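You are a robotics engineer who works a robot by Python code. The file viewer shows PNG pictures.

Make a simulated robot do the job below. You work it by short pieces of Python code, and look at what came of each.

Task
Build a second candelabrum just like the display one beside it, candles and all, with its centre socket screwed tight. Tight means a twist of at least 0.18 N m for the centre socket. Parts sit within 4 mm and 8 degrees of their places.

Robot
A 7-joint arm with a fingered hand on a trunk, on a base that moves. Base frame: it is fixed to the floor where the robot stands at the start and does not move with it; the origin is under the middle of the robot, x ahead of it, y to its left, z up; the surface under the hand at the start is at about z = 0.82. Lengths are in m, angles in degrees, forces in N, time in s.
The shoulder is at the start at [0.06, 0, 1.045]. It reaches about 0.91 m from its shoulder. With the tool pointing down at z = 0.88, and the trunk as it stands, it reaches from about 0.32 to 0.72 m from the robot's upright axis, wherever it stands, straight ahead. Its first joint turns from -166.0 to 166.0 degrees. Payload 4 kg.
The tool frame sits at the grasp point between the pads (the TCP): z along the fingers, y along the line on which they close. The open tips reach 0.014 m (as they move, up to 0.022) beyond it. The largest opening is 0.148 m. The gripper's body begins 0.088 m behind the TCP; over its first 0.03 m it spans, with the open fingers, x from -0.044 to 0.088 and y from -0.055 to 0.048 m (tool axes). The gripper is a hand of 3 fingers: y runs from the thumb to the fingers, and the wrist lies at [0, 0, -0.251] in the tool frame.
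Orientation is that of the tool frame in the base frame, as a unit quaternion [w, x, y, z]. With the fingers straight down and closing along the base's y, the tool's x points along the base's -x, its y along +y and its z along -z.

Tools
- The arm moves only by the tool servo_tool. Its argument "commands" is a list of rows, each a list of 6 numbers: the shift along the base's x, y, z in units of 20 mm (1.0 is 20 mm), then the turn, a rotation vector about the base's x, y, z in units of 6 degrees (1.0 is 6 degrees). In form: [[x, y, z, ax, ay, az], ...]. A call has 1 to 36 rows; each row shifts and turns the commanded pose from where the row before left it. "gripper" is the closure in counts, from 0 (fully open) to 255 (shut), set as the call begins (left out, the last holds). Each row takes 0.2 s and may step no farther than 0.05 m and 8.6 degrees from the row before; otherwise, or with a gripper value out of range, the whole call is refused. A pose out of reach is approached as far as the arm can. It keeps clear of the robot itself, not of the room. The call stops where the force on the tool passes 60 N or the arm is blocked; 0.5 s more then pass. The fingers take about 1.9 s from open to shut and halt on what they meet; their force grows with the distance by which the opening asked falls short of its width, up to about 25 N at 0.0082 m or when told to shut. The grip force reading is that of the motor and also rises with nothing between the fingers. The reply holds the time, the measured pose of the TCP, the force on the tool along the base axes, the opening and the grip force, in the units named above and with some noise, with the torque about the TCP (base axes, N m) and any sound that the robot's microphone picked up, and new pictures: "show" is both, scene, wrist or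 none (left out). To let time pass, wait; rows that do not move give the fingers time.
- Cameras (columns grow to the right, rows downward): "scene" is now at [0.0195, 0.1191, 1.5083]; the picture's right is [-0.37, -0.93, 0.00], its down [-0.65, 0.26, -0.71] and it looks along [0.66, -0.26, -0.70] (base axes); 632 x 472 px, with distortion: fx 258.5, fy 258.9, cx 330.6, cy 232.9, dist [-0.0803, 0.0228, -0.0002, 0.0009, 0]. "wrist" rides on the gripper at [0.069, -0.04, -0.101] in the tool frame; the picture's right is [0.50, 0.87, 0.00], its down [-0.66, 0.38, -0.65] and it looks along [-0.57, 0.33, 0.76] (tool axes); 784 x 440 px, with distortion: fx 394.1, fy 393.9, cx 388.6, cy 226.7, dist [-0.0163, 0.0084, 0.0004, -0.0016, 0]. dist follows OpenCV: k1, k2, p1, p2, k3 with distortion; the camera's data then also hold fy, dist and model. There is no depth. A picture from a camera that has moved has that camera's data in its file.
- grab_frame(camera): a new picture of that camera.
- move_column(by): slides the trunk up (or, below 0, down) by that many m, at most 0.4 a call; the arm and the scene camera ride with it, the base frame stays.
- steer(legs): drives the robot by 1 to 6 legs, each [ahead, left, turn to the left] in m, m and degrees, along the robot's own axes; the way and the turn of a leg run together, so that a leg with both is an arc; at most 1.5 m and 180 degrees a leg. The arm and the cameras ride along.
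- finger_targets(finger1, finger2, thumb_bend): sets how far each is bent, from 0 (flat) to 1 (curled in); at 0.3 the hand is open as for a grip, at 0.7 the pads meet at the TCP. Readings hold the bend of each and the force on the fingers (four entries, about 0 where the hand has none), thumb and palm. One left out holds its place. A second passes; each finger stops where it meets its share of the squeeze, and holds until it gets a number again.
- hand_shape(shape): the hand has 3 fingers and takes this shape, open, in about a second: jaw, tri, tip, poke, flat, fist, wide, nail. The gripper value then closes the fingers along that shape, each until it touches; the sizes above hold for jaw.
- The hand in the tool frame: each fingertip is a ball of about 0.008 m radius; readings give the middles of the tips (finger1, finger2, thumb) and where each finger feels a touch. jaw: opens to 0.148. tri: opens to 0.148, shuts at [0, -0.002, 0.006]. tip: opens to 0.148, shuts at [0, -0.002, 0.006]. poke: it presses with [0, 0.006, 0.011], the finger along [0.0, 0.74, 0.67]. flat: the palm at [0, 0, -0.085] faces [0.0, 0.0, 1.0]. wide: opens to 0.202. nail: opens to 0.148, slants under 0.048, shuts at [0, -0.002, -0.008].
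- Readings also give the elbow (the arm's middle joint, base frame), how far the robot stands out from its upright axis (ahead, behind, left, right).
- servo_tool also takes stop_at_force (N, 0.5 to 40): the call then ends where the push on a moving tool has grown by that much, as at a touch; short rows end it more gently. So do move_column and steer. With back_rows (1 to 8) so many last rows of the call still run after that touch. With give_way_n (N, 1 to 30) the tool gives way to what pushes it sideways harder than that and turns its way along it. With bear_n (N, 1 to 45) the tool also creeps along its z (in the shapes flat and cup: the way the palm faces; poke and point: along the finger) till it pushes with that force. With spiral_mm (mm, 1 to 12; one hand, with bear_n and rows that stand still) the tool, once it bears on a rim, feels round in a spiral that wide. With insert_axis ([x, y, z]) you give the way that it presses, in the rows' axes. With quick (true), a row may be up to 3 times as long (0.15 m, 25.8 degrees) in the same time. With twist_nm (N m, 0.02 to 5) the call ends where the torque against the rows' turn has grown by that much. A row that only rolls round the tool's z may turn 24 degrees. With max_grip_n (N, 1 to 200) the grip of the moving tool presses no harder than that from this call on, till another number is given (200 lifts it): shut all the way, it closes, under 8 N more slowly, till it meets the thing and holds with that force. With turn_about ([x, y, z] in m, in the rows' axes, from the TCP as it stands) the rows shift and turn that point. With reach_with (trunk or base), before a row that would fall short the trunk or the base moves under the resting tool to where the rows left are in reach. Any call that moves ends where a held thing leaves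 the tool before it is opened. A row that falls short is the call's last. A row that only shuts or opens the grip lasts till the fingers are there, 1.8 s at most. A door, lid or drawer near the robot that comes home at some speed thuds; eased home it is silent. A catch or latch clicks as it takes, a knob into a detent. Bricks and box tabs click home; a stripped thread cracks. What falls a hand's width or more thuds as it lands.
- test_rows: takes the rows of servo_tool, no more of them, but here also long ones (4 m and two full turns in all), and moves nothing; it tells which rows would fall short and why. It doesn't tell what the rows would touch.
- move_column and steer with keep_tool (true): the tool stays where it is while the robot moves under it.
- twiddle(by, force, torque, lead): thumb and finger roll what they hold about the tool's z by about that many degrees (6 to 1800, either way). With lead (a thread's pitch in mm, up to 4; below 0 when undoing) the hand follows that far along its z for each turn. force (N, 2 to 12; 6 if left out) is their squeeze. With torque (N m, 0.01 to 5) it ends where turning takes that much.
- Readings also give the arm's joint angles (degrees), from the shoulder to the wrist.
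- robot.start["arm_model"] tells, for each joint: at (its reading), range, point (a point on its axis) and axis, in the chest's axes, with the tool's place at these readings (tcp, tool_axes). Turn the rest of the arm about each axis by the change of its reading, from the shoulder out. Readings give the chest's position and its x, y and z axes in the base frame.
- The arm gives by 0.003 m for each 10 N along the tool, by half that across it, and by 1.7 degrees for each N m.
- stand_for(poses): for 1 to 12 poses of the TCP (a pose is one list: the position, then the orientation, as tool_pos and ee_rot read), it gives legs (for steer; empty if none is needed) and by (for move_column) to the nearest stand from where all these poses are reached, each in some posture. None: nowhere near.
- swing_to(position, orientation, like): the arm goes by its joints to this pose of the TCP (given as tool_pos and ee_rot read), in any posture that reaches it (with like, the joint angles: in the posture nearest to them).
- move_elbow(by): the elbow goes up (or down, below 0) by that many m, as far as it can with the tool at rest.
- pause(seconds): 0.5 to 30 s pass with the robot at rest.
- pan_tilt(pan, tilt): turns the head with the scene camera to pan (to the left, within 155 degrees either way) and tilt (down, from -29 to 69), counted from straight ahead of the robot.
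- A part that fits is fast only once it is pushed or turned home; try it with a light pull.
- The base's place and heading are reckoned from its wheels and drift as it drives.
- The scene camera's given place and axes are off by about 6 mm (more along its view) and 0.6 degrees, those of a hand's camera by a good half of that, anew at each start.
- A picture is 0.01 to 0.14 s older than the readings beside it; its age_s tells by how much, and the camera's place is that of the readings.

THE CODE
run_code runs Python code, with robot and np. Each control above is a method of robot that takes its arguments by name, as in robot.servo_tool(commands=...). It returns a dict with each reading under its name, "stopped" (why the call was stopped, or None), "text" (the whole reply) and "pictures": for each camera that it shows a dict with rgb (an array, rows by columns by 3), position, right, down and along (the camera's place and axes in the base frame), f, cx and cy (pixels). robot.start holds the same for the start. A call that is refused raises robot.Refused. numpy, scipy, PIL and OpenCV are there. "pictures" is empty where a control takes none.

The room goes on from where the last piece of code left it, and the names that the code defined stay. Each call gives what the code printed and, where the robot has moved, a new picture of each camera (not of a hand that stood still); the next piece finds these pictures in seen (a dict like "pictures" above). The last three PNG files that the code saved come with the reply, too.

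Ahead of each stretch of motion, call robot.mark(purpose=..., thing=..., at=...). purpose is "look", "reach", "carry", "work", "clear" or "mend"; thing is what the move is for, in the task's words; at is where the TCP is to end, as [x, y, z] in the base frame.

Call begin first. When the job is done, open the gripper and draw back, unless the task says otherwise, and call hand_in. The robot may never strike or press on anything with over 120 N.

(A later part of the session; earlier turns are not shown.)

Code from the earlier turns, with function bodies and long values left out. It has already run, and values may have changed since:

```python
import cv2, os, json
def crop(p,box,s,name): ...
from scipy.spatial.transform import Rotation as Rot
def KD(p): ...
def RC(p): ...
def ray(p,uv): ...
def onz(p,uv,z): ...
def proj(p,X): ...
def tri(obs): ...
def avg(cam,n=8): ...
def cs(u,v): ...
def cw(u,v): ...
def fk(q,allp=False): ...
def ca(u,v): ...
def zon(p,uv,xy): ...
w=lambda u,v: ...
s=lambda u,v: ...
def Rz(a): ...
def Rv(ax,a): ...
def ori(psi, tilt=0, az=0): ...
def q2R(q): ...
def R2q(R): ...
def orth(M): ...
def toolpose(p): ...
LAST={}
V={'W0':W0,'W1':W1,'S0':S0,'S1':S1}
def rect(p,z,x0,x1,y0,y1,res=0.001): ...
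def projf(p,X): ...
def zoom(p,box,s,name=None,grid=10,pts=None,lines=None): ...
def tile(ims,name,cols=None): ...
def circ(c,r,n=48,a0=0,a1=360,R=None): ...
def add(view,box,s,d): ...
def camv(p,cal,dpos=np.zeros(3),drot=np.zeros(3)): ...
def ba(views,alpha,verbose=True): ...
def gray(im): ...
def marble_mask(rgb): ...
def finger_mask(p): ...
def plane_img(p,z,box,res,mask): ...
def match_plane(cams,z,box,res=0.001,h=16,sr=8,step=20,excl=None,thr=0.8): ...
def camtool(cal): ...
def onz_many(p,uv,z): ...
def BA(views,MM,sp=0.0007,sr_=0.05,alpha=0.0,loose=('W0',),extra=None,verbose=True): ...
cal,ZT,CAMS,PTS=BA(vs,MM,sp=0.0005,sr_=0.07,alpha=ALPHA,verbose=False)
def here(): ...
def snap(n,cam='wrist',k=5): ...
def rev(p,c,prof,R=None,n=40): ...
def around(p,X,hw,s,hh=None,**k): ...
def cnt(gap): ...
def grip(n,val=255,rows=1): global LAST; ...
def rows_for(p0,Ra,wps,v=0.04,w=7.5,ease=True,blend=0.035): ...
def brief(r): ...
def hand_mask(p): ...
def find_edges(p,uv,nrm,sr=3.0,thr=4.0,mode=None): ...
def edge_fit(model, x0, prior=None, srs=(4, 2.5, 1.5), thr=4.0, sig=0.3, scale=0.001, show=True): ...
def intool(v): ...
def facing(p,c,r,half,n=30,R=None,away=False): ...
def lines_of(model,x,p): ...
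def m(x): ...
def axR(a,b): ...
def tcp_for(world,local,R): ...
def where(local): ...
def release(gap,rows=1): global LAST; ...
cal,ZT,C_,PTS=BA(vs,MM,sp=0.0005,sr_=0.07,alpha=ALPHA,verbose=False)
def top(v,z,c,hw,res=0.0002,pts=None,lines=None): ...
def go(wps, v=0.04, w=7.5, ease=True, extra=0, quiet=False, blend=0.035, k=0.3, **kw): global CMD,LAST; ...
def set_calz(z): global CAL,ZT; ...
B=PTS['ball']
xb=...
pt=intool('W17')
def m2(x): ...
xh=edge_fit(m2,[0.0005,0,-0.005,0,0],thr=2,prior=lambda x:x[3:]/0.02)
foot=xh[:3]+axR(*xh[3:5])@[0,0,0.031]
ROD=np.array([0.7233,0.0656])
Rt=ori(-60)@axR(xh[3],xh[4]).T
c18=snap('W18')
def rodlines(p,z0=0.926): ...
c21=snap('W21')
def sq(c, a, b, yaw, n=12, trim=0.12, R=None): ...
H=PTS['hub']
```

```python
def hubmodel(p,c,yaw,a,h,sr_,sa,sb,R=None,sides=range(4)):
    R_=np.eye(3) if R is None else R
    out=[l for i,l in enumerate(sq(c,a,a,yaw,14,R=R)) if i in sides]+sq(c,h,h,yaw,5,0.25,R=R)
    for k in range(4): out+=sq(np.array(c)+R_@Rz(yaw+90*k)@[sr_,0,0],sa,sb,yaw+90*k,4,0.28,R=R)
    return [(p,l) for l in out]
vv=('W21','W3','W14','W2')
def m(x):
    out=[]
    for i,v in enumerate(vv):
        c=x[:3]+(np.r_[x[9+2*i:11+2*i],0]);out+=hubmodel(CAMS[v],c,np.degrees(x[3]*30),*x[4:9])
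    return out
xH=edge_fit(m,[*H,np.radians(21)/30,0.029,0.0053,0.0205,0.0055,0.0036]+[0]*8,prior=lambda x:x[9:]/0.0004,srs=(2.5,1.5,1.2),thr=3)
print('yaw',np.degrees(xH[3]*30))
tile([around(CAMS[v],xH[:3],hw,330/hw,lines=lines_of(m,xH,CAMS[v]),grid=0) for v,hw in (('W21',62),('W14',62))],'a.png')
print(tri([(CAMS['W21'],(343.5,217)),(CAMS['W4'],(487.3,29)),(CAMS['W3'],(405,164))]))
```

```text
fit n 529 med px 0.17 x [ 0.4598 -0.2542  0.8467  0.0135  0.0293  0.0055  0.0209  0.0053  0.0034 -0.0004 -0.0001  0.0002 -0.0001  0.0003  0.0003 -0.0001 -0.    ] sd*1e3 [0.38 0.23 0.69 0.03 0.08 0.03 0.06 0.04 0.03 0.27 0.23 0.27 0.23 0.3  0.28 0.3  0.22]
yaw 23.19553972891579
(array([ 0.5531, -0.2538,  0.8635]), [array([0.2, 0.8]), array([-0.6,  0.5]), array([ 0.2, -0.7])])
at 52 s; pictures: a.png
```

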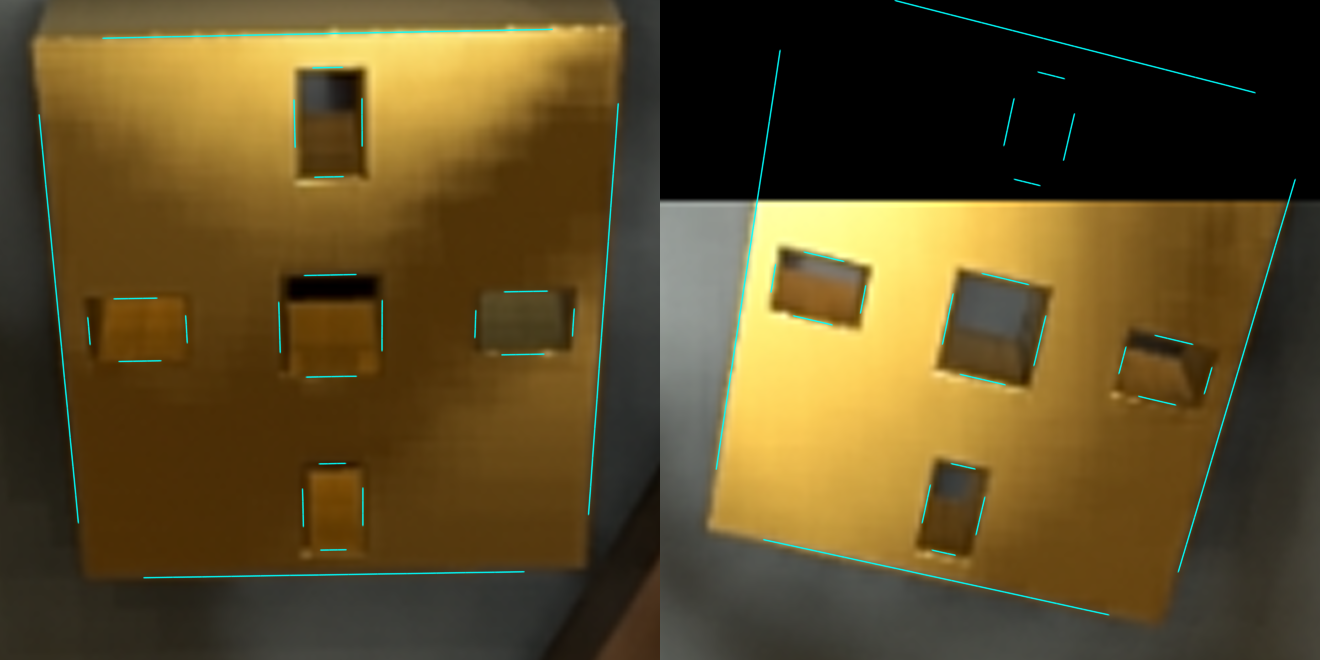

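```python
H=xH[:3].copy();HY=np.degrees(xH[3]*30);HG=xH[4:9].copy()
T=H+Rz(HY)@[0.008,0,0];Rg=ori(HY-30)
go([([T[0]-0.004,T[1]-0.004,0.92],Rg),([T[0],T[1],0.868],Rg)],v=0.03,gripper=cnt(0.0805))
r=go([([T[0],T[1],0.8445],Rg)],v=0.005,ease=False,stop_at_force=3)
c22=snap('W22')
if not r['stopped']:
    grip(25,rows=3)
    c23=snap('W23')
```

```text
t 53.8 stop None F [-0.1, -0.5, -1.0] T [0.0, 0.0, -0.04] gap 0.081 grip 0.0 ff [0.1, 0.0, 0.0, 0.1] q [19, 39, -22, 116, 29, 29, -146] ch 1.1452
   at [ 0.4683 -0.2514  0.8673] err mm [ 1.2 -0.4 -0.7] deg [ 0.09  0.09 -0.32]
t 55.3 stop None F [-0.1, 0.0, 0.6] T [0.01, 0.01, -0.01] gap 0.081 grip 0.0 ff [0.0, 0.1, 0.0, 0.0] q [21, 42, -19, 116, 30, 26, -148] ch 1.1452
   at [ 0.4669 -0.25    0.8434] err mm [-0.3  1.  -1.1] deg [0.08 0.02 0.18]
t 56.8 stop None F [-0.1, 0.2, 0.6] T [0.01, 0.0, 0.0] gap 0.0615 grip 0.1 ff [0.3, 0.2, 0.4, 0.0] q [21, 42, -19, 116, 30, 26, -148] ch 1.1452
   >> mean force: [-0.17, -0.24, 0.25]
   >> touch: [[0.0335, 0.0147, 0.0059], -, [0.0038, -0.0362, 0.006]]
   tips [[0.0361, 0.0215, 0.0058], [-0.026, 0.0155, 0.0061], [0.0004, -0.042, 0.0062]]
at 57 s; pictures: scene, wrist
```

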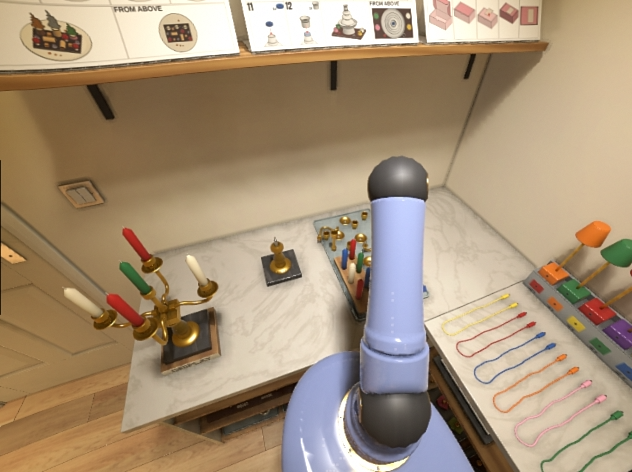

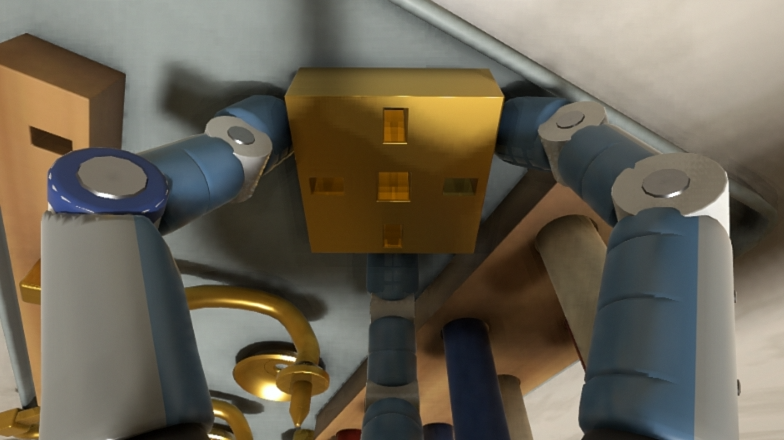

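```python
def squeeze(n,val=255):
    # shut and wait till the force stands
    global LAST
    LAST=robot.servo_tool(commands=[[0.]*6]*3,gripper=val,max_grip_n=n)
    for i in range(4):
        if LAST['grip_force']>0.85*min(n,25): break
        LAST=robot.servo_tool(commands=[[0.]*6]*3)
    brief(LAST);print('   tips',LAST['fingertips']);return LAST
squeeze(25)
c23=snap('W23')
robot.mark(purpose="carry",thing="hub",at=[0.731,0.065,0.975])
if LAST['grip_force']>15:
    go([([T[0],T[1]-0.002,0.865],Rg)],v=0.008)
    c24=snap('W24');print(LAST['fingertips'])
    tile([zoom(c23,(270,50,520,290),2.5),zoom(c24,(270,50,520,290),2.5)],'a.png')
```

```text
t 57.6 stop None F [2.8, 0.9, -0.1] T [-0.01, 0.0, -0.03] gap 0.0559 grip 25.3 ff [20.6, 16.8, 21.3, 0.1] q [21, 42, -19, 116, 30, 26, -148] ch 1.1452
   >> mean force: [1.81, -0.04, 0.19]
   >> touch: [[0.0275, 0.018, 0.0045], [-0.0143, 0.0069, 0.0037], [0.0021, -0.0348, 0.0051]]
   tips [[0.0303, 0.0231, 0.0048], [-0.0182, 0.0094, 0.0031], [0.0005, -0.0386, 0.0049]]
t 58.9 stop None F [-0.4, 0.6, -3.9] T [0.07, -0.04, 0.03] gap 0.0567 grip 25.0 ff [25.2, 12.4, 25.1, 0.0] q [19, 39, -22, 116, 30, 29, -148] ch 1.1465
   >> touch: [[0.0322, 0.0153, 0.0048], [-0.0103, 0.0073, 0.0032], [0.0017, -0.0365, 0.0042]]
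   at [ 0.4667 -0.2545  0.8648] err mm [-0.5 -1.5 -0.2] deg [ 0.18 -0.01  0.18]
[[0.0336, 0.0203, 0.0046], [-0.0151, 0.0102, 0.0033], [0.0005, -0.0386, 0.0049]]
at 59 s; pictures: scene, wrist, a.png
```

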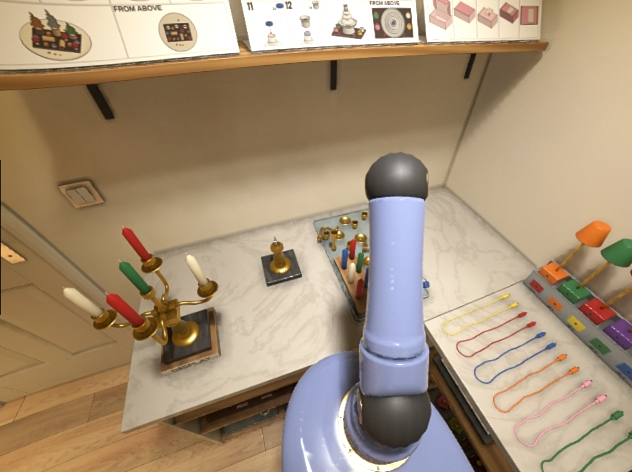

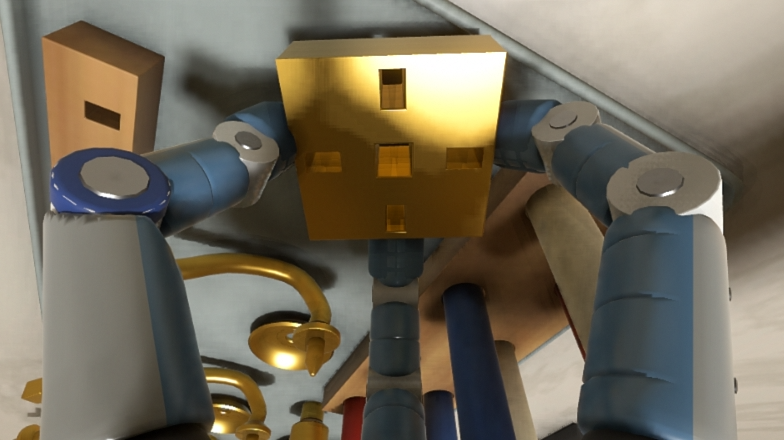

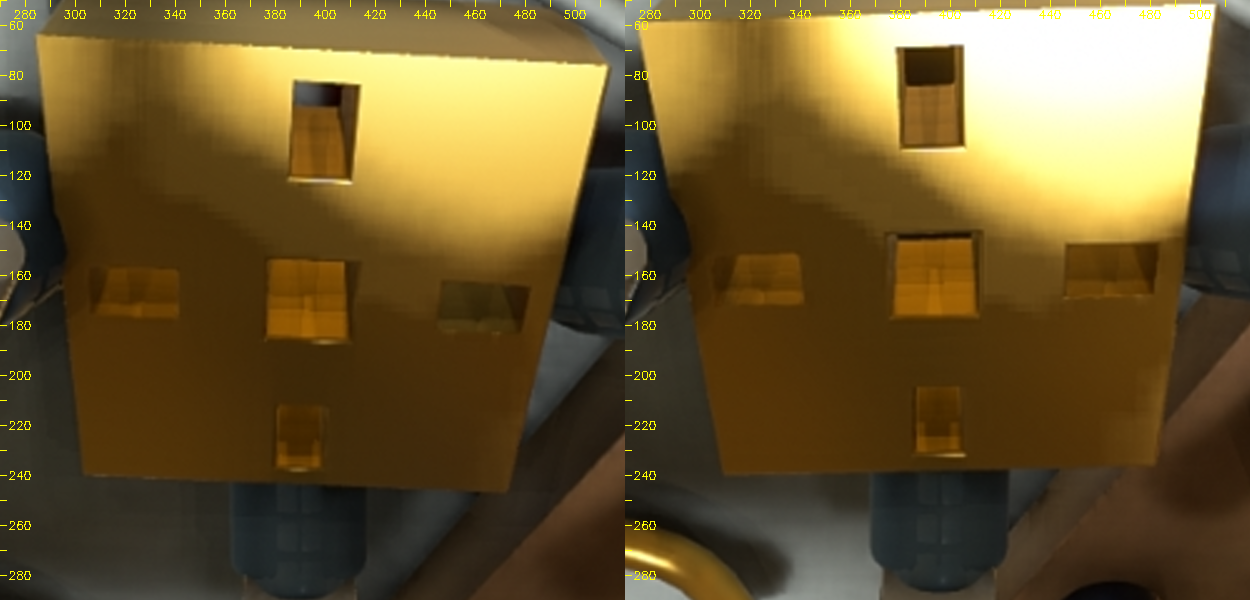

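```python
def pnp(p,X,uv):
    K,D=KD(p);ok,rv,tv=cv2.solvePnP(np.array(X,float),np.array(uv,float),K,D,flags=cv2.SOLVEPNP_IPPE)
    rv,tv=cv2.solvePnPRefineLM(np.array(X,float),np.array(uv,float),K,D,rv,tv)
    Rc=RC(p).T;return p['position']+Rc@tv.ravel(),Rc@cv2.Rodrigues(rv)[0]
a=HG[0]
# hub frame: x away from the camera, z up
c0,Rh0=pnp(intool('W24'),[[-a,-a,0],[-a,a,0],[a,a,0],[a,-a,0]],[(276,58.5),(506.5,51.5),(482,235.5),(309,239.5)])
def fit_hub(v,c0,Rh0,srs=(5,2.5,1.5),name=None):
    pt=intool(v)
    mh=lambda x:hubmodel(pt,x[:3],0,*HG,R=Rot.from_rotvec(x[3:6]*30).as_matrix()@Rh0)
    x=edge_fit(mh,[*c0,0,0,0],srs=srs,thr=3);Rh=Rot.from_rotvec(x[3:6]*30).as_matrix()@Rh0
    print('  hub top centre in tool',(x[:3]*1e3).round(1),'up',Rh[:,2],'yaw',np.degrees(np.arctan2(Rh[1,0],Rh[0,0])).round(2))
    if name: zoom(pt,(260,20,530,270),3,name,lines=lines_of(mh,x,pt))
    return x[:3],Rh
hc,Rh=fit_hub('W24',c0,Rh0)
go([([T[0],T[1]-0.015,1.0],Rg)],v=0.025)
snap('W25');print(LAST['fingertips']);hc,Rh=fit_hub('W25',hc,Rh,name='a.png')
```

```text
fit n 133 med px 0.36 x [ 0.0157 -0.009  -0.0036  0.      0.0002 -0.0001] sd*1e3 [0.04 0.03 0.08 0.1  0.08 0.05]
  hub top centre in tool [15.7 -9.  -3.6] up [ 0.0728 -0.0379 -0.9966] yaw 147.93
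t 60.6 stop None F [0.0, -0.4, -3.8] T [0.0, -0.08, -0.02] gap 0.0557 grip 25.4 ff [25.1, 9.0, 25.9, 0.0] q [11, 24, -33, 112, 18, 48, -138] ch 1.1453
   >> touch: [[0.0319, 0.0161, 0.005], [-0.0118, 0.0069, 0.0042], [0.0021, -0.036, 0.0055]]
   at [ 0.4678 -0.2649  0.9998] err mm [ 0.6  1.1 -0.2] deg [0.05 0.02 0.25]
[[0.0336, 0.0203, 0.0046], [-0.0158, 0.0101, 0.0048], [0.0005, -0.0386, 0.0049]]
  fit n 136 med px 0.35 x [ 0.0155 -0.0088 -0.0036  0.0007  0.0007  0.0004] sd*1e3 [0.04 0.03 0.09 0.09 0.08 0.04]
  hub top centre in tool [15.5 -8.8 -3.6] up [ 0.0533 -0.0154 -0.9985] yaw 148.53
at 61 s; pictures: scene, wrist, a.png
```

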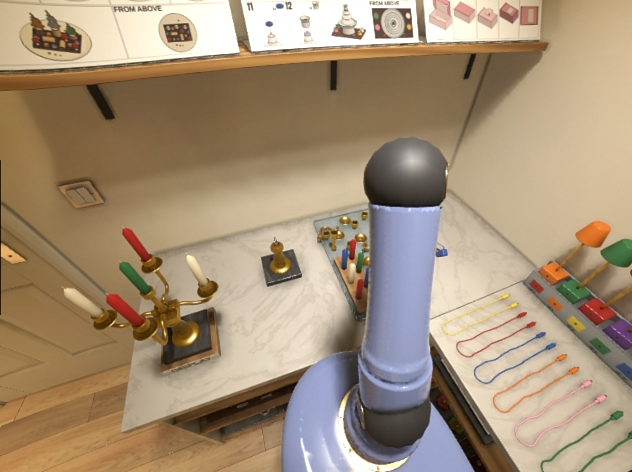

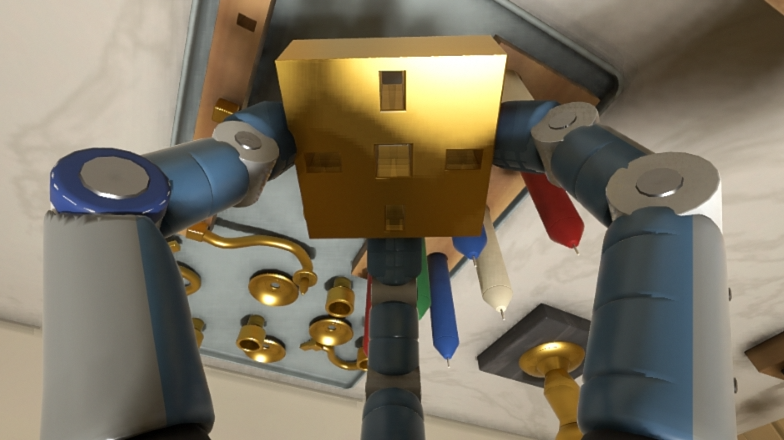

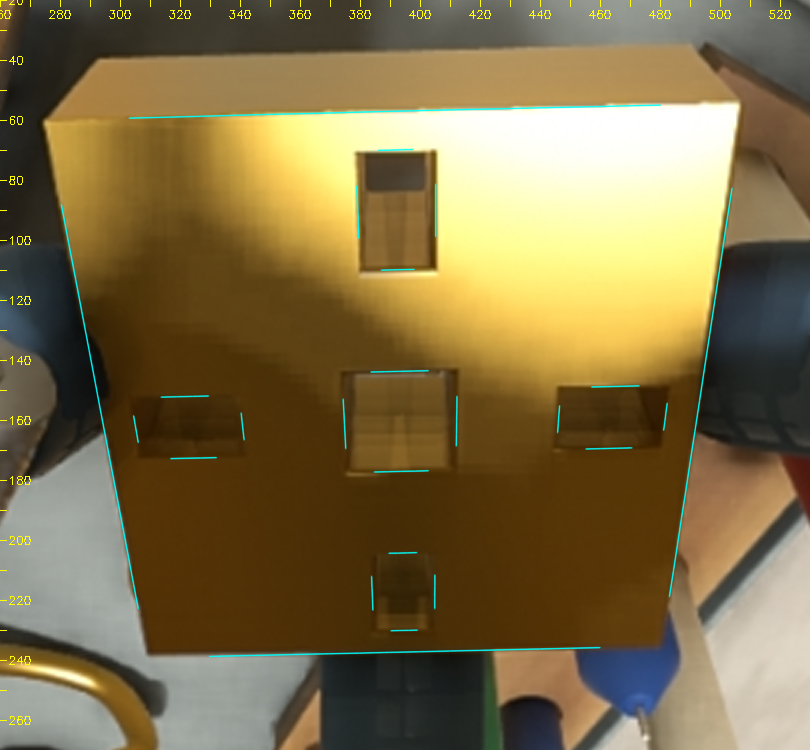

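```python
RY=-3.1
def hub_target(z):
    R=Rz(RY)@Rh.T;return tcp_for([*ROD,z],hc-0.021*Rh[:,2],R),R
go([([0.50,-0.22,1.03],ori(-12)),([0.70,0.03,1.04],ori(-30)),hub_target(0.998)],v=0.035,blend=0.04)
c26=snap('W26');hc,Rh=fit_hub('W26',hc,Rh)
def hub_state():
    p,R=here();b=p+R@(hc-0.021*Rh[:,2]);Rw=R@Rh
    print('hub bottom err mm',((b[:2]-ROD)*1e3).round(2),'z',b[2].round(4),'rot err',np.degrees(Rot.from_matrix(Rw@Rz(-RY)).as_rotvec()).round(2))
hub_state()
BASEC=np.array([0.7233,0.0656,0.841])
zoom(c26,(200,0,600,270),2.6,'a.png',lines=[projf(c26,l) for l in sq(BASEC,0.0637,0.0637,RY,trim=0)]+[projf(c26,circ([*ROD,0.956],0.015))])
```

```text
t 64.0 stop None F [0.4, 0.2, -3.2] T [0.0, -0.07, -0.01] gap 0.0553 grip 25.1 ff [25.8, 5.3, 27.0, 0.0] q [-18, 55, -29, 54, 25, 79, -61] ch 1.1447
   >> touch: [[0.0311, 0.0167, 0.0058], [-0.0114, 0.0064, 0.0048], [0.002, -0.0356, 0.005]]
   at [0.741  0.0637 1.0156] err mm [ 0.1 -0.4  1.2] deg [0.08 0.04 0.11]
  fit n 137 med px 0.21 x [ 0.015  -0.0088 -0.0038  0.0004  0.0013  0.0004] sd*1e3 [0.04 0.03 0.07 0.07 0.06 0.03]
  hub top centre in tool [15.  -8.8 -3.8] up [ 0.0157 -0.0024 -0.9999] yaw 149.15
hub bottom err mm [-0.26 -0.5 ] z 0.9993 rot err [ 0.67  2.24 -0.49]
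at 64 s; pictures: scene, wrist, a.png
```

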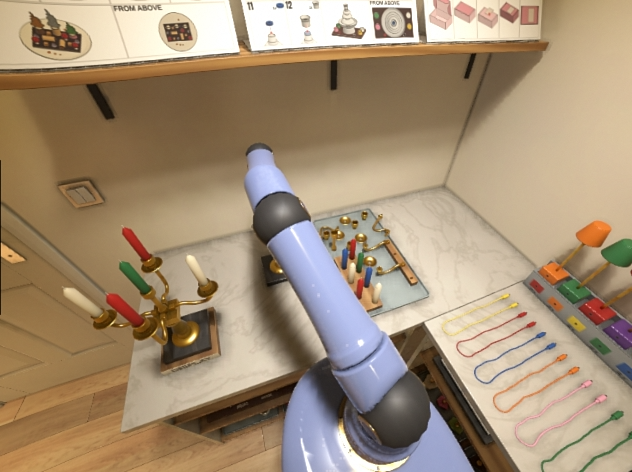

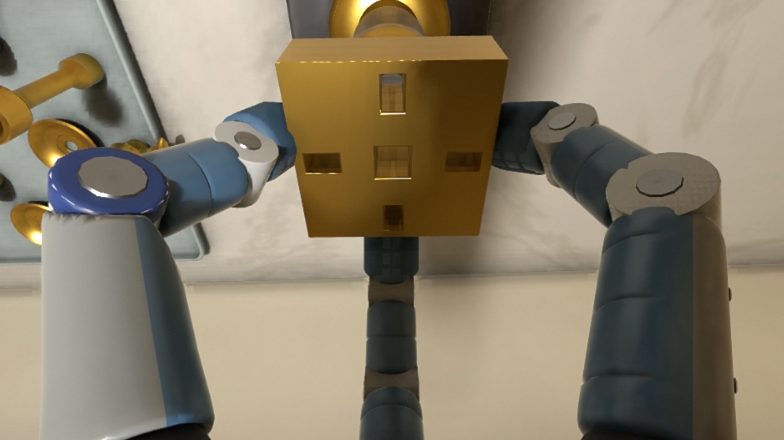

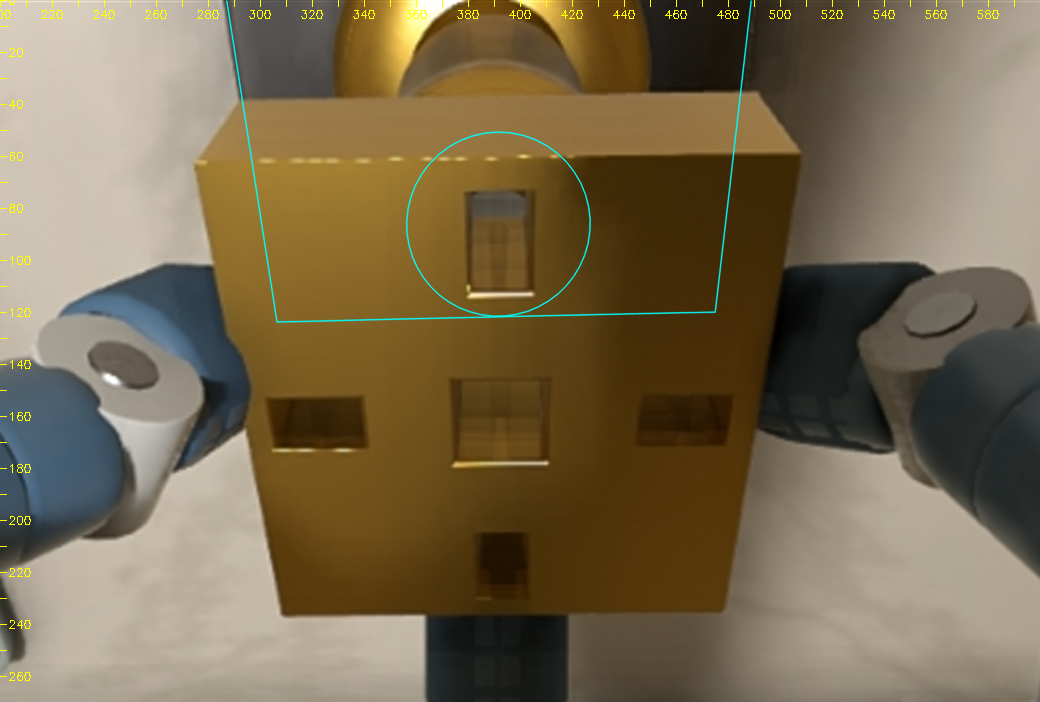

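```python
go([hub_target(0.990),hub_target(0.950)],v=0.005,ease=False,blend=0.002,stop_at_force=5)
c27=snap('W27');hub_state()
```

```text
t 66.6 stop stopped in row 10: the force on the tool changed by as much as was asked; the commanded pose now lies on the row's line, as far along as the tool got F [-0.7, 1.6, -5.1] T [0.0, -0.07, 0.01] gap 0.0552 grip 25.0 ff [26.4, 5.1, 27.6, 0.0] q [-19, 55, -28, 60, 25, 70, -62] ch 1.1446
   >> touch: [[0.0309, 0.0154, 0.0049], [-0.0116, 0.0057, 0.0047], [0.0024, -0.0361, 0.0049]]
   >> stopped in row 10: the force on the tool changed by as much as was asked; the commanded pose now lies on the row's line, as far along as the tool got
   at [0.7405 0.0641 0.9728] err mm [-0.1 -0.4  5.8] deg [-0.08  0.22  0.03]
hub bottom err mm [-0.2  -0.47] z 0.9559 rot err [-0.08  0.22  0.03]
at 67 s; pictures: scene, wrist
```

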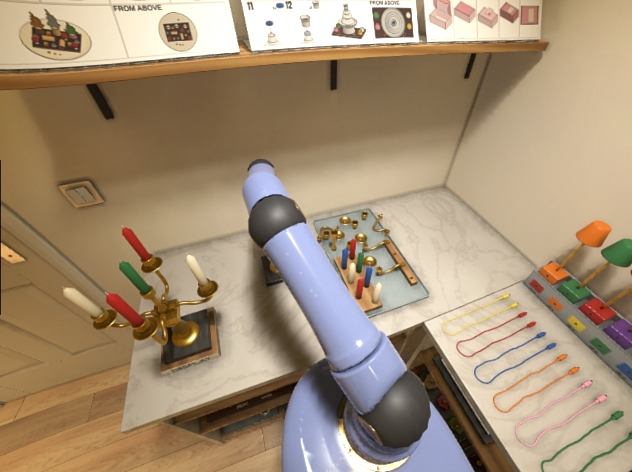

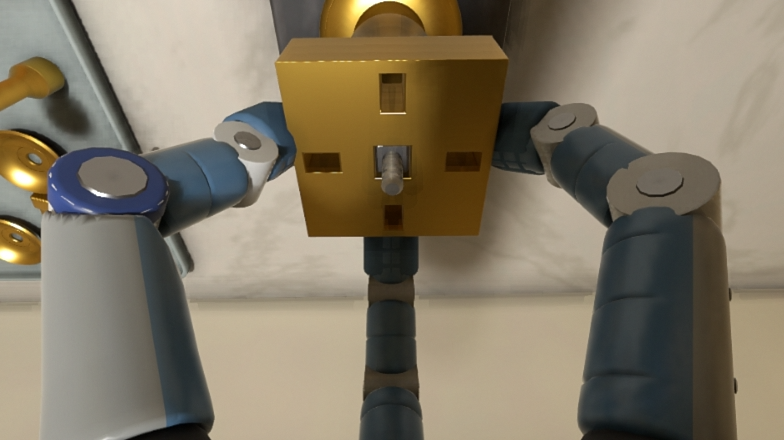

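```python
robot.mark(purpose="clear",thing="hub",at=[0.73,0.06,1.03])
LAST=robot.hand_shape(shape='tip');brief(LAST);print(LAST['fingertips'])
c28=snap('W28')
p,R=here()
go([([0.728,0.063,1.035],ori(-33))],gripper=cnt(0.09))
c29=snap('W29');print(LAST['fingertips'])
def fit_hub_world(v,c0,yaw0,name=None,srs=(4,2.5,1.5),free=False):
    p=CAMS[v]
    mh=lambda x:hubmodel(p,x[:3],np.degrees(x[3]*30),*HG,R=Rot.from_rotvec([x[4]*30,x[5]*30,0]).as_matrix())
    x=edge_fit(mh,[*c0,np.radians(yaw0)/30,0,0],srs=srs,thr=3,prior=lambda x:x[4:]*30/(0.1 if free else 0.002),show=False)
    print(v,'hub',x[:3],'yaw',np.degrees(x[3]*30).round(2),'tilt',np.degrees(x[4:]*30).round(2))
    if name: around(p,x[:3],110,3.5,lines=lines_of(mh,x,p),name=name)
    return x[:3],np.degrees(x[3]*30)
fit_hub_world('W28',[*ROD,0.977],RY,free=True);fit_hub_world('W29',[*ROD,0.977],RY,'a.png',free=True)
tile([zoom(V['W12'],(360,340,420,440),7),zoom(V['W19'],(365,215,425,315),7)],'b.png')
```

```text
t 67.5 stop None F [0.9, 0.0, 0.2] T [0.02, -0.03, -0.02] gap 0.1378 grip 0.1 ff [0.0, 0.0, 0.1, 0.0] q [-19, 55, -28, 60, 25, 70, -62] ch 1.1447
[[0.0681, 0.0397, 0.0066], [-0.0679, 0.039, 0.0072], [0.0002, -0.08, 0.0068]]
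t 68.8 stop None F [-0.2, 0.8, 0.0] T [0.01, -0.02, -0.01] gap 0.1028 grip 2.6 ff [0.0, 0.0, 0.0, 0.0] q [-21, 48, -29, 62, 22, 74, -62] ch 1.1446
   at [0.7283 0.0652 1.0362] err mm [0.3 2.2 1.2] deg [0.13 0.05 0.13]
[[0.0489, 0.0278, 0.006], [-0.0479, 0.0278, 0.0063], [0.0004, -0.0595, 0.0058]]
W28 hub [0.7227 0.0647 0.9768] yaw -3.41 tilt [-0.34  0.3 ]
W29 hub [0.7221 0.0661 0.9776] yaw -3.37 tilt [-0.39  0.54]
at 69 s; pictures: scene, wrist, a.png, b.png
```

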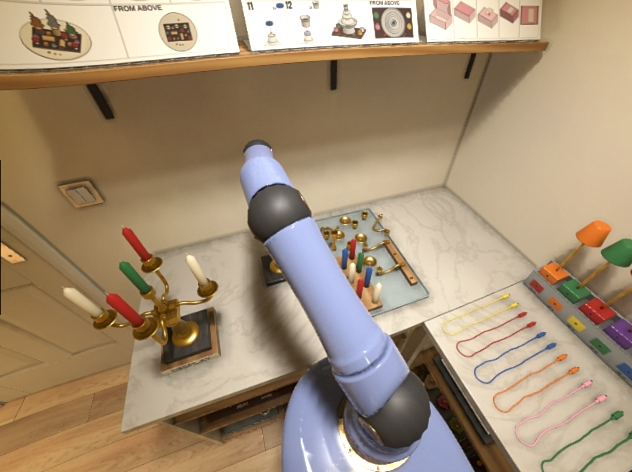

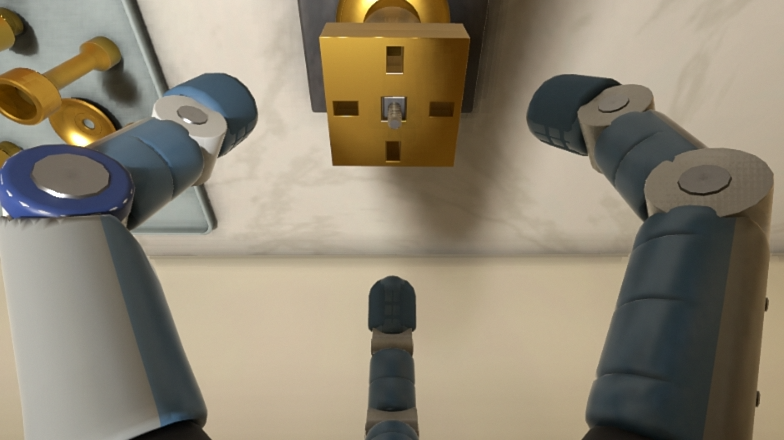

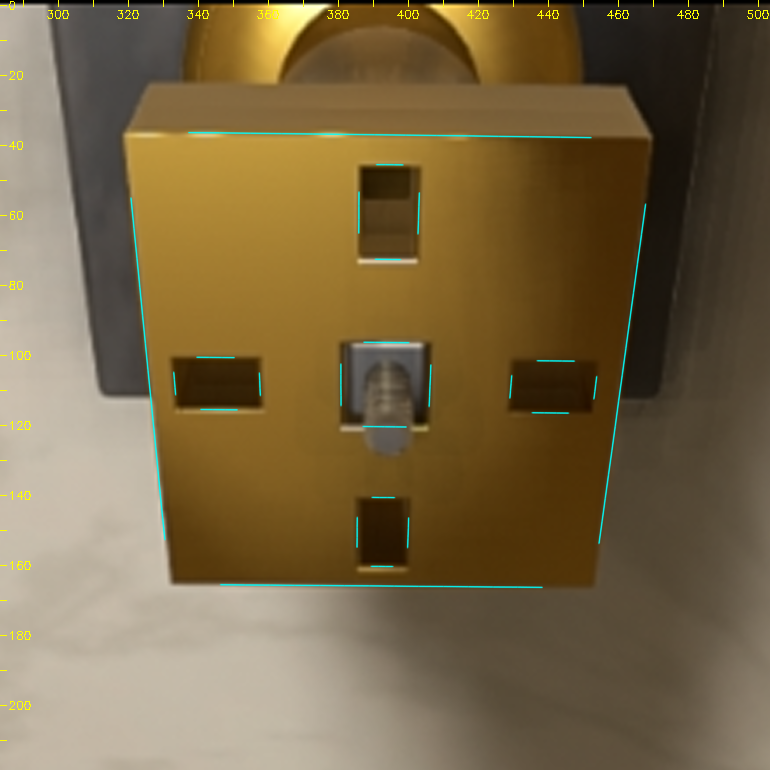

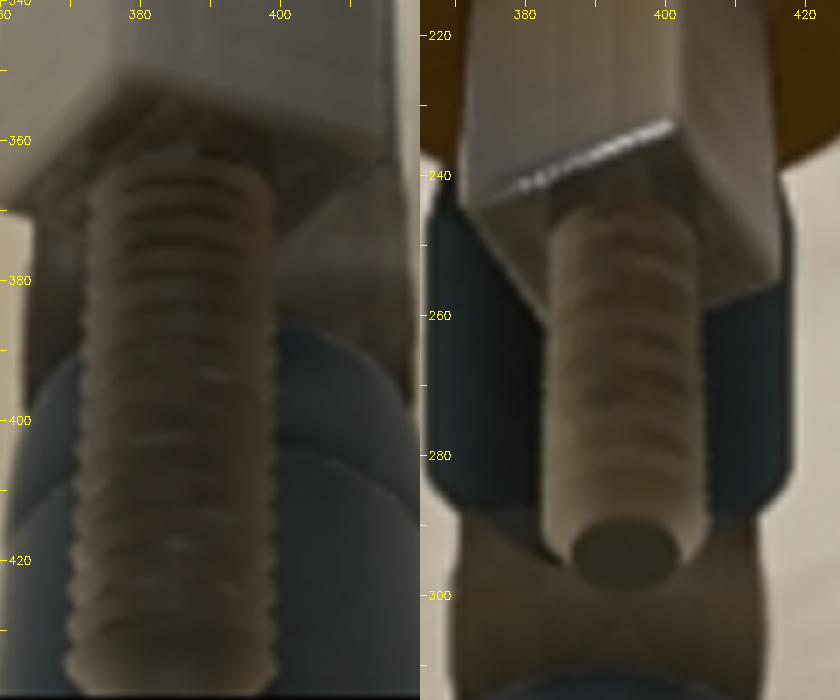

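```python
C=PTS['csock'];print(C)
robot.mark(purpose="reach",thing="centre socket",at=[C[0],C[1],0.915])
go([([0.733,-0.02,1.035],ori(-36)),([C[0],C[1]+0.01,0.99],ori(-45)),([C[0],C[1],0.96],ori(-45))],gripper=cnt(0.05))
c30=snap('W30')
vv=('W30','W9','W3','W29')
def m(x):
    out=[]
    for i,v in enumerate(vv):
        c=x[:3]+x[5+3*i:8+3*i];out+=[(CAMS[v],circ(c,x[4],36)),(CAMS[v],facing(CAMS[v],c,x[3],70,away=True))]
    return out
xc=edge_fit(m,[*C,0.0138,0.0105]+[0]*12,prior=lambda x:x[5:]/0.0005,thr=3)
tile([around(CAMS[v],xc[:3]-[0,0,0.035],hw,250/hw,lines=lines_of(m,xc,CAMS[v]),grid=0) for v,hw in zip(vv,(85,50,40,75))],'a.png',2)
```

```text
[ 0.7327 -0.1555  0.9223]
t 71.3 stop None F [0.2, -0.4, 0.1] T [0.0, -0.04, -0.02] gap 0.05 grip 0.1 ff [0.0, 0.0, 0.0, 0.1] q [1, 57, -29, 60, 26, 68, -73] ch 1.1451
   at [ 0.7322 -0.1552  0.9599] err mm [-0.5  0.3 -0.1] deg [ 0.05 -0.27  0.15]
  fit n 242 med px 0.21 x [ 0.7334 -0.1541  0.9218  0.0142  0.0108  0.0004  0.0001  0.0001 -0.0041  0.0004  0.0073  0.0002 -0.0012 -0.0001 -0.0007 -0.0001 -0.0001] sd*1e3 [0.81 0.47 0.68 0.07 0.05 0.61 0.42 0.42 0.81 0.41 1.17 0.52 0.73 0.42 0.7  0.46 0.43]
at 71 s; pictures: scene, wrist, a.png
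```

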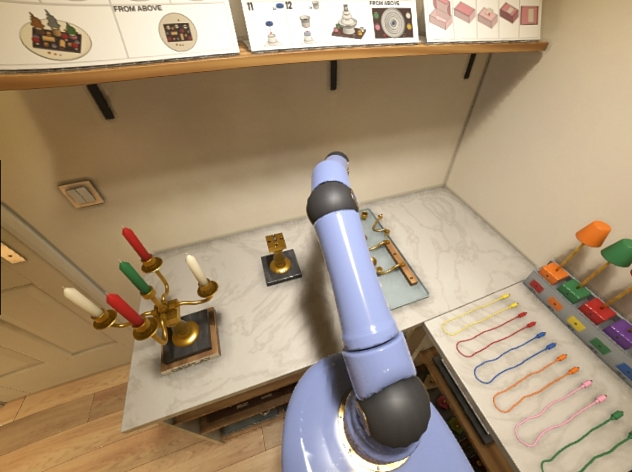

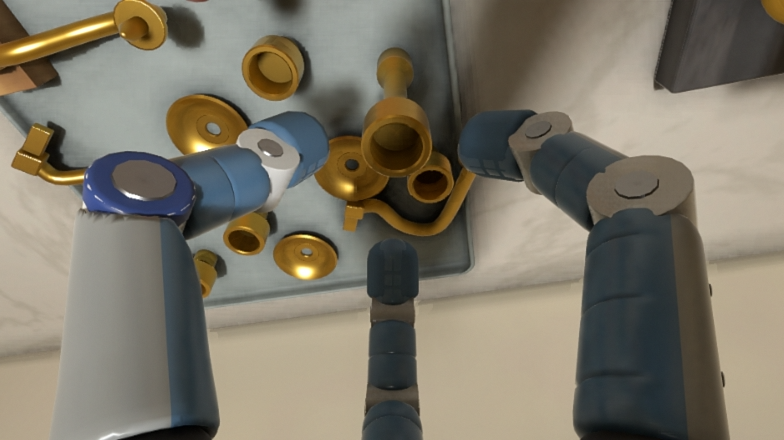

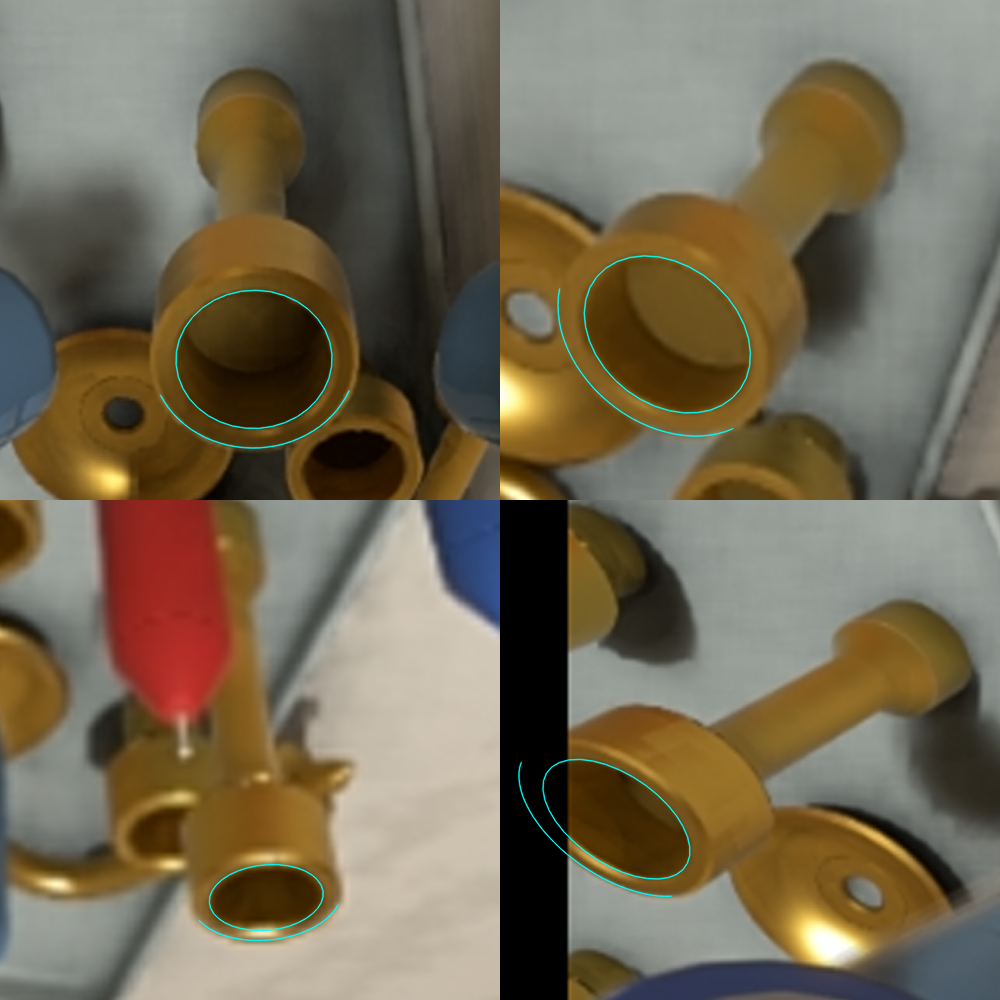

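```python
C=np.array([0.7337,-0.1541,0.9219])
go([([C[0],C[1],0.9185],ori(-45))],v=0.012,gripper=cnt(0.040))
c31=snap('W31')
def msock(p,c,R,G):
    R=np.eye(3) if R is None else R
    return [(p,circ(c,G[0],40,R=R)),(p,facing(p,c,G[1],60,R=R,away=True)),(p,facing(p,c-R[:,2]*G[3],G[2],75,R=R))]
vv=('W31','W30','W29')
m=lambda x:[it for i,v in enumerate(vv) for it in msock(CAMS[v],x[:3]+x[7+3*i:10+3*i],None,x[3:7])]
xc=edge_fit(m,[*C,0.0108,0.0142,0.0095,0.0975]+[0]*9,prior=lambda x:np.repeat(x[7:]/0.001,4),thr=3)
tile([around(CAMS[v],xc[:3]-[0,0,0.035],hw,250/hw,lines=lines_of(m,xc,CAMS[v]),grid=0) for v,hw in zip(vv,(105,85,75))],'a.png')
print('socket-tcp mm',(xc[:3]+xc[7:10]-V['W31']['tcp'])*1e3)
```

```text
t 72.7 stop None F [-0.4, -0.6, 0.5] T [0.02, 0.05, -0.01] gap 0.039 grip 0.0 ff [0.0, 0.1, 0.0, 0.1] q [0, 61, -29, 61, 28, 64, -73] ch 1.144
   at [ 0.7331 -0.1545  0.9176] err mm [-0.6 -0.4 -0.9] deg [-0.01 -0.06 -0.39]
  fit n 307 med px 0.13 x [ 0.7335 -0.1546  0.9214  0.0107  0.0143  0.0104  0.0965 -0.0001 -0.0007  0.0003  0.0008  0.0005 -0.0001 -0.0005  0.0001 -0.0002] sd*1e3 [0.43 0.48 0.57 0.04 0.06 0.08 0.33 0.35 0.44 0.35 0.35 0.44 0.33 0.35 0.47 0.37]
socket-tcp mm [ 0.2359 -0.9151  4.0769]
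at 73 s; pictures: scene, wrist, a.png
```

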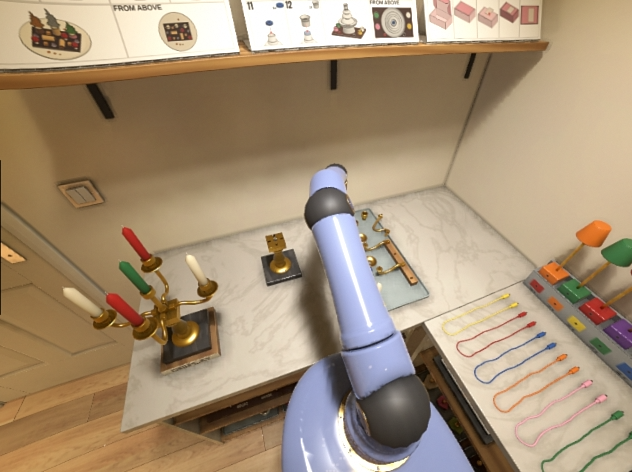

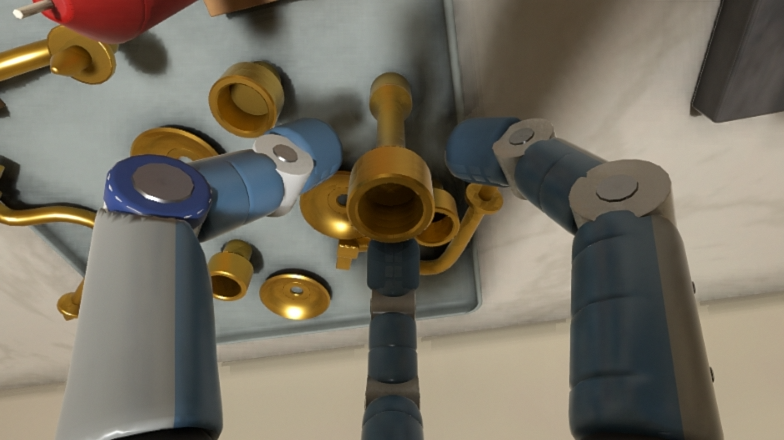

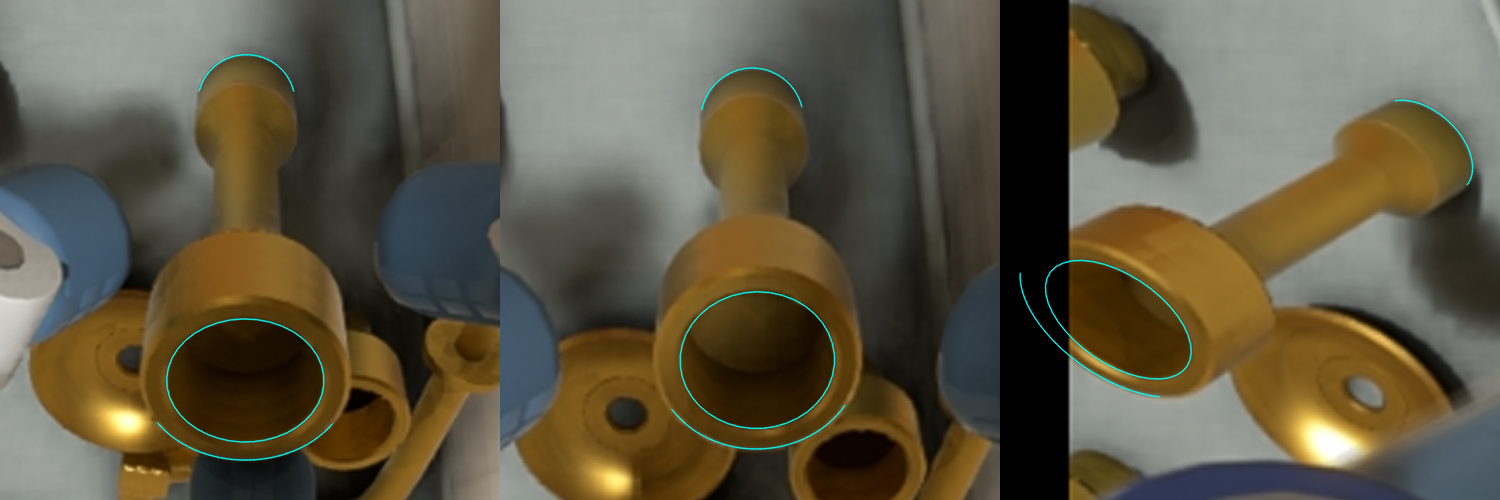

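```python
SG=xc[3:7].copy()
squeeze(12)
robot.mark(purpose="carry",thing="centre socket",at=[0.7233,0.0656,1.075])
go([([C[0],C[1],0.96],ori(-45))],v=0.02,quiet=True)
snap('W32')
def fit_sock(v,x0,name=None):
    pt=intool(v);Rf=lambda x:Rot.from_rotvec([x[3]*10,x[4]*10,0]).as_matrix()@np.diag([1.,-1,-1])
    m_=lambda x:msock(pt,x[:3],Rf(x),SG)
    x=edge_fit(m_,x0,thr=2.5,srs=(6,3,1.5),show=False);up=Rf(x)[:,2];ft=x[:3]-up*SG[3]
    print(v,'socket top',(x[:3]*1e3).round(2),'foot',(ft*1e3).round(2),'tilt',np.degrees(x[3:]*10).round(2))
    if name: zoom(pt,(320,50,470,270),3.5,name,lines=lines_of(m_,x,pt))
    return x,ft,Rot.from_rotvec([x[3]*10,x[4]*10,0]).as_matrix()
xs,foot,Rs_=fit_sock('W32',[0,0,-0.004,0,0])
Rt=ori(-33)@Rs_.T
go([([0.732,-0.13,1.09],ori(-42)),([0.724,0.045,1.11],ori(-34)),(tcp_for([*ROD,1.002],foot,Rt),Rt)],v=0.035,blend=0.03)
c33=snap('W33');xs,foot,Rs_=fit_sock('W33',xs,'a.png')
print('foot',where(foot));fit_hub_world('W33',[*ROD,0.977],RY,'b.png')
```

```text
t 77.1 stop None F [0.1, -0.1, -0.7] T [0.0, 0.03, -0.04] gap 0.0238 grip 8.9 ff [6.9, 9.2, 8.4, 0.0] q [0, 61, -29, 61, 28, 64, -73] ch 1.144
   >> mean force: [0.0, -0.31, 0.12]
   >> touch: [[0.0118, 0.0075, 0.0048], [-0.0141, 0.0076, 0.0062], [-0.0007, -0.0146, 0.0066]]
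   tips [[0.0158, 0.0106, 0.0055], [-0.0184, 0.0094, 0.0051], [-0.0006, -0.0191, 0.0063]]
W32 socket top [-0.28 -0.16 -4.49] foot [-0.51 -0.09 92.03] tilt [-0.04 -0.14]
t 81.1 stop None F [-0.5, 0.2, -0.6] T [-0.02, 0.01, -0.01] gap 0.0238 grip 12.4 ff [9.7, 11.8, 10.4, 0.1] q [-20, 45, -29, 57, 20, 82, -60] ch 1.1461
   >> touch: [[0.0109, 0.0069, 0.0063], [-0.0132, 0.0084, 0.0057], [-0.0005, -0.0142, 0.0061]]
   at [0.7232 0.0667 1.0935] err mm [ 0.   0.8 -0.5] deg [0.1  0.4  0.09]
W33 socket top [-0.57  0.03 -4.42] foot [-0.27 -0.28 92.1 ] tilt [0.19 0.18]
foot [0.7224 0.0665 1.0014]
W33 hub [0.7228 0.0651 0.977 ] yaw -3.03 tilt [-0.04  0.08]
at 81 s; pictures: scene, wrist, a.png, b.png
```

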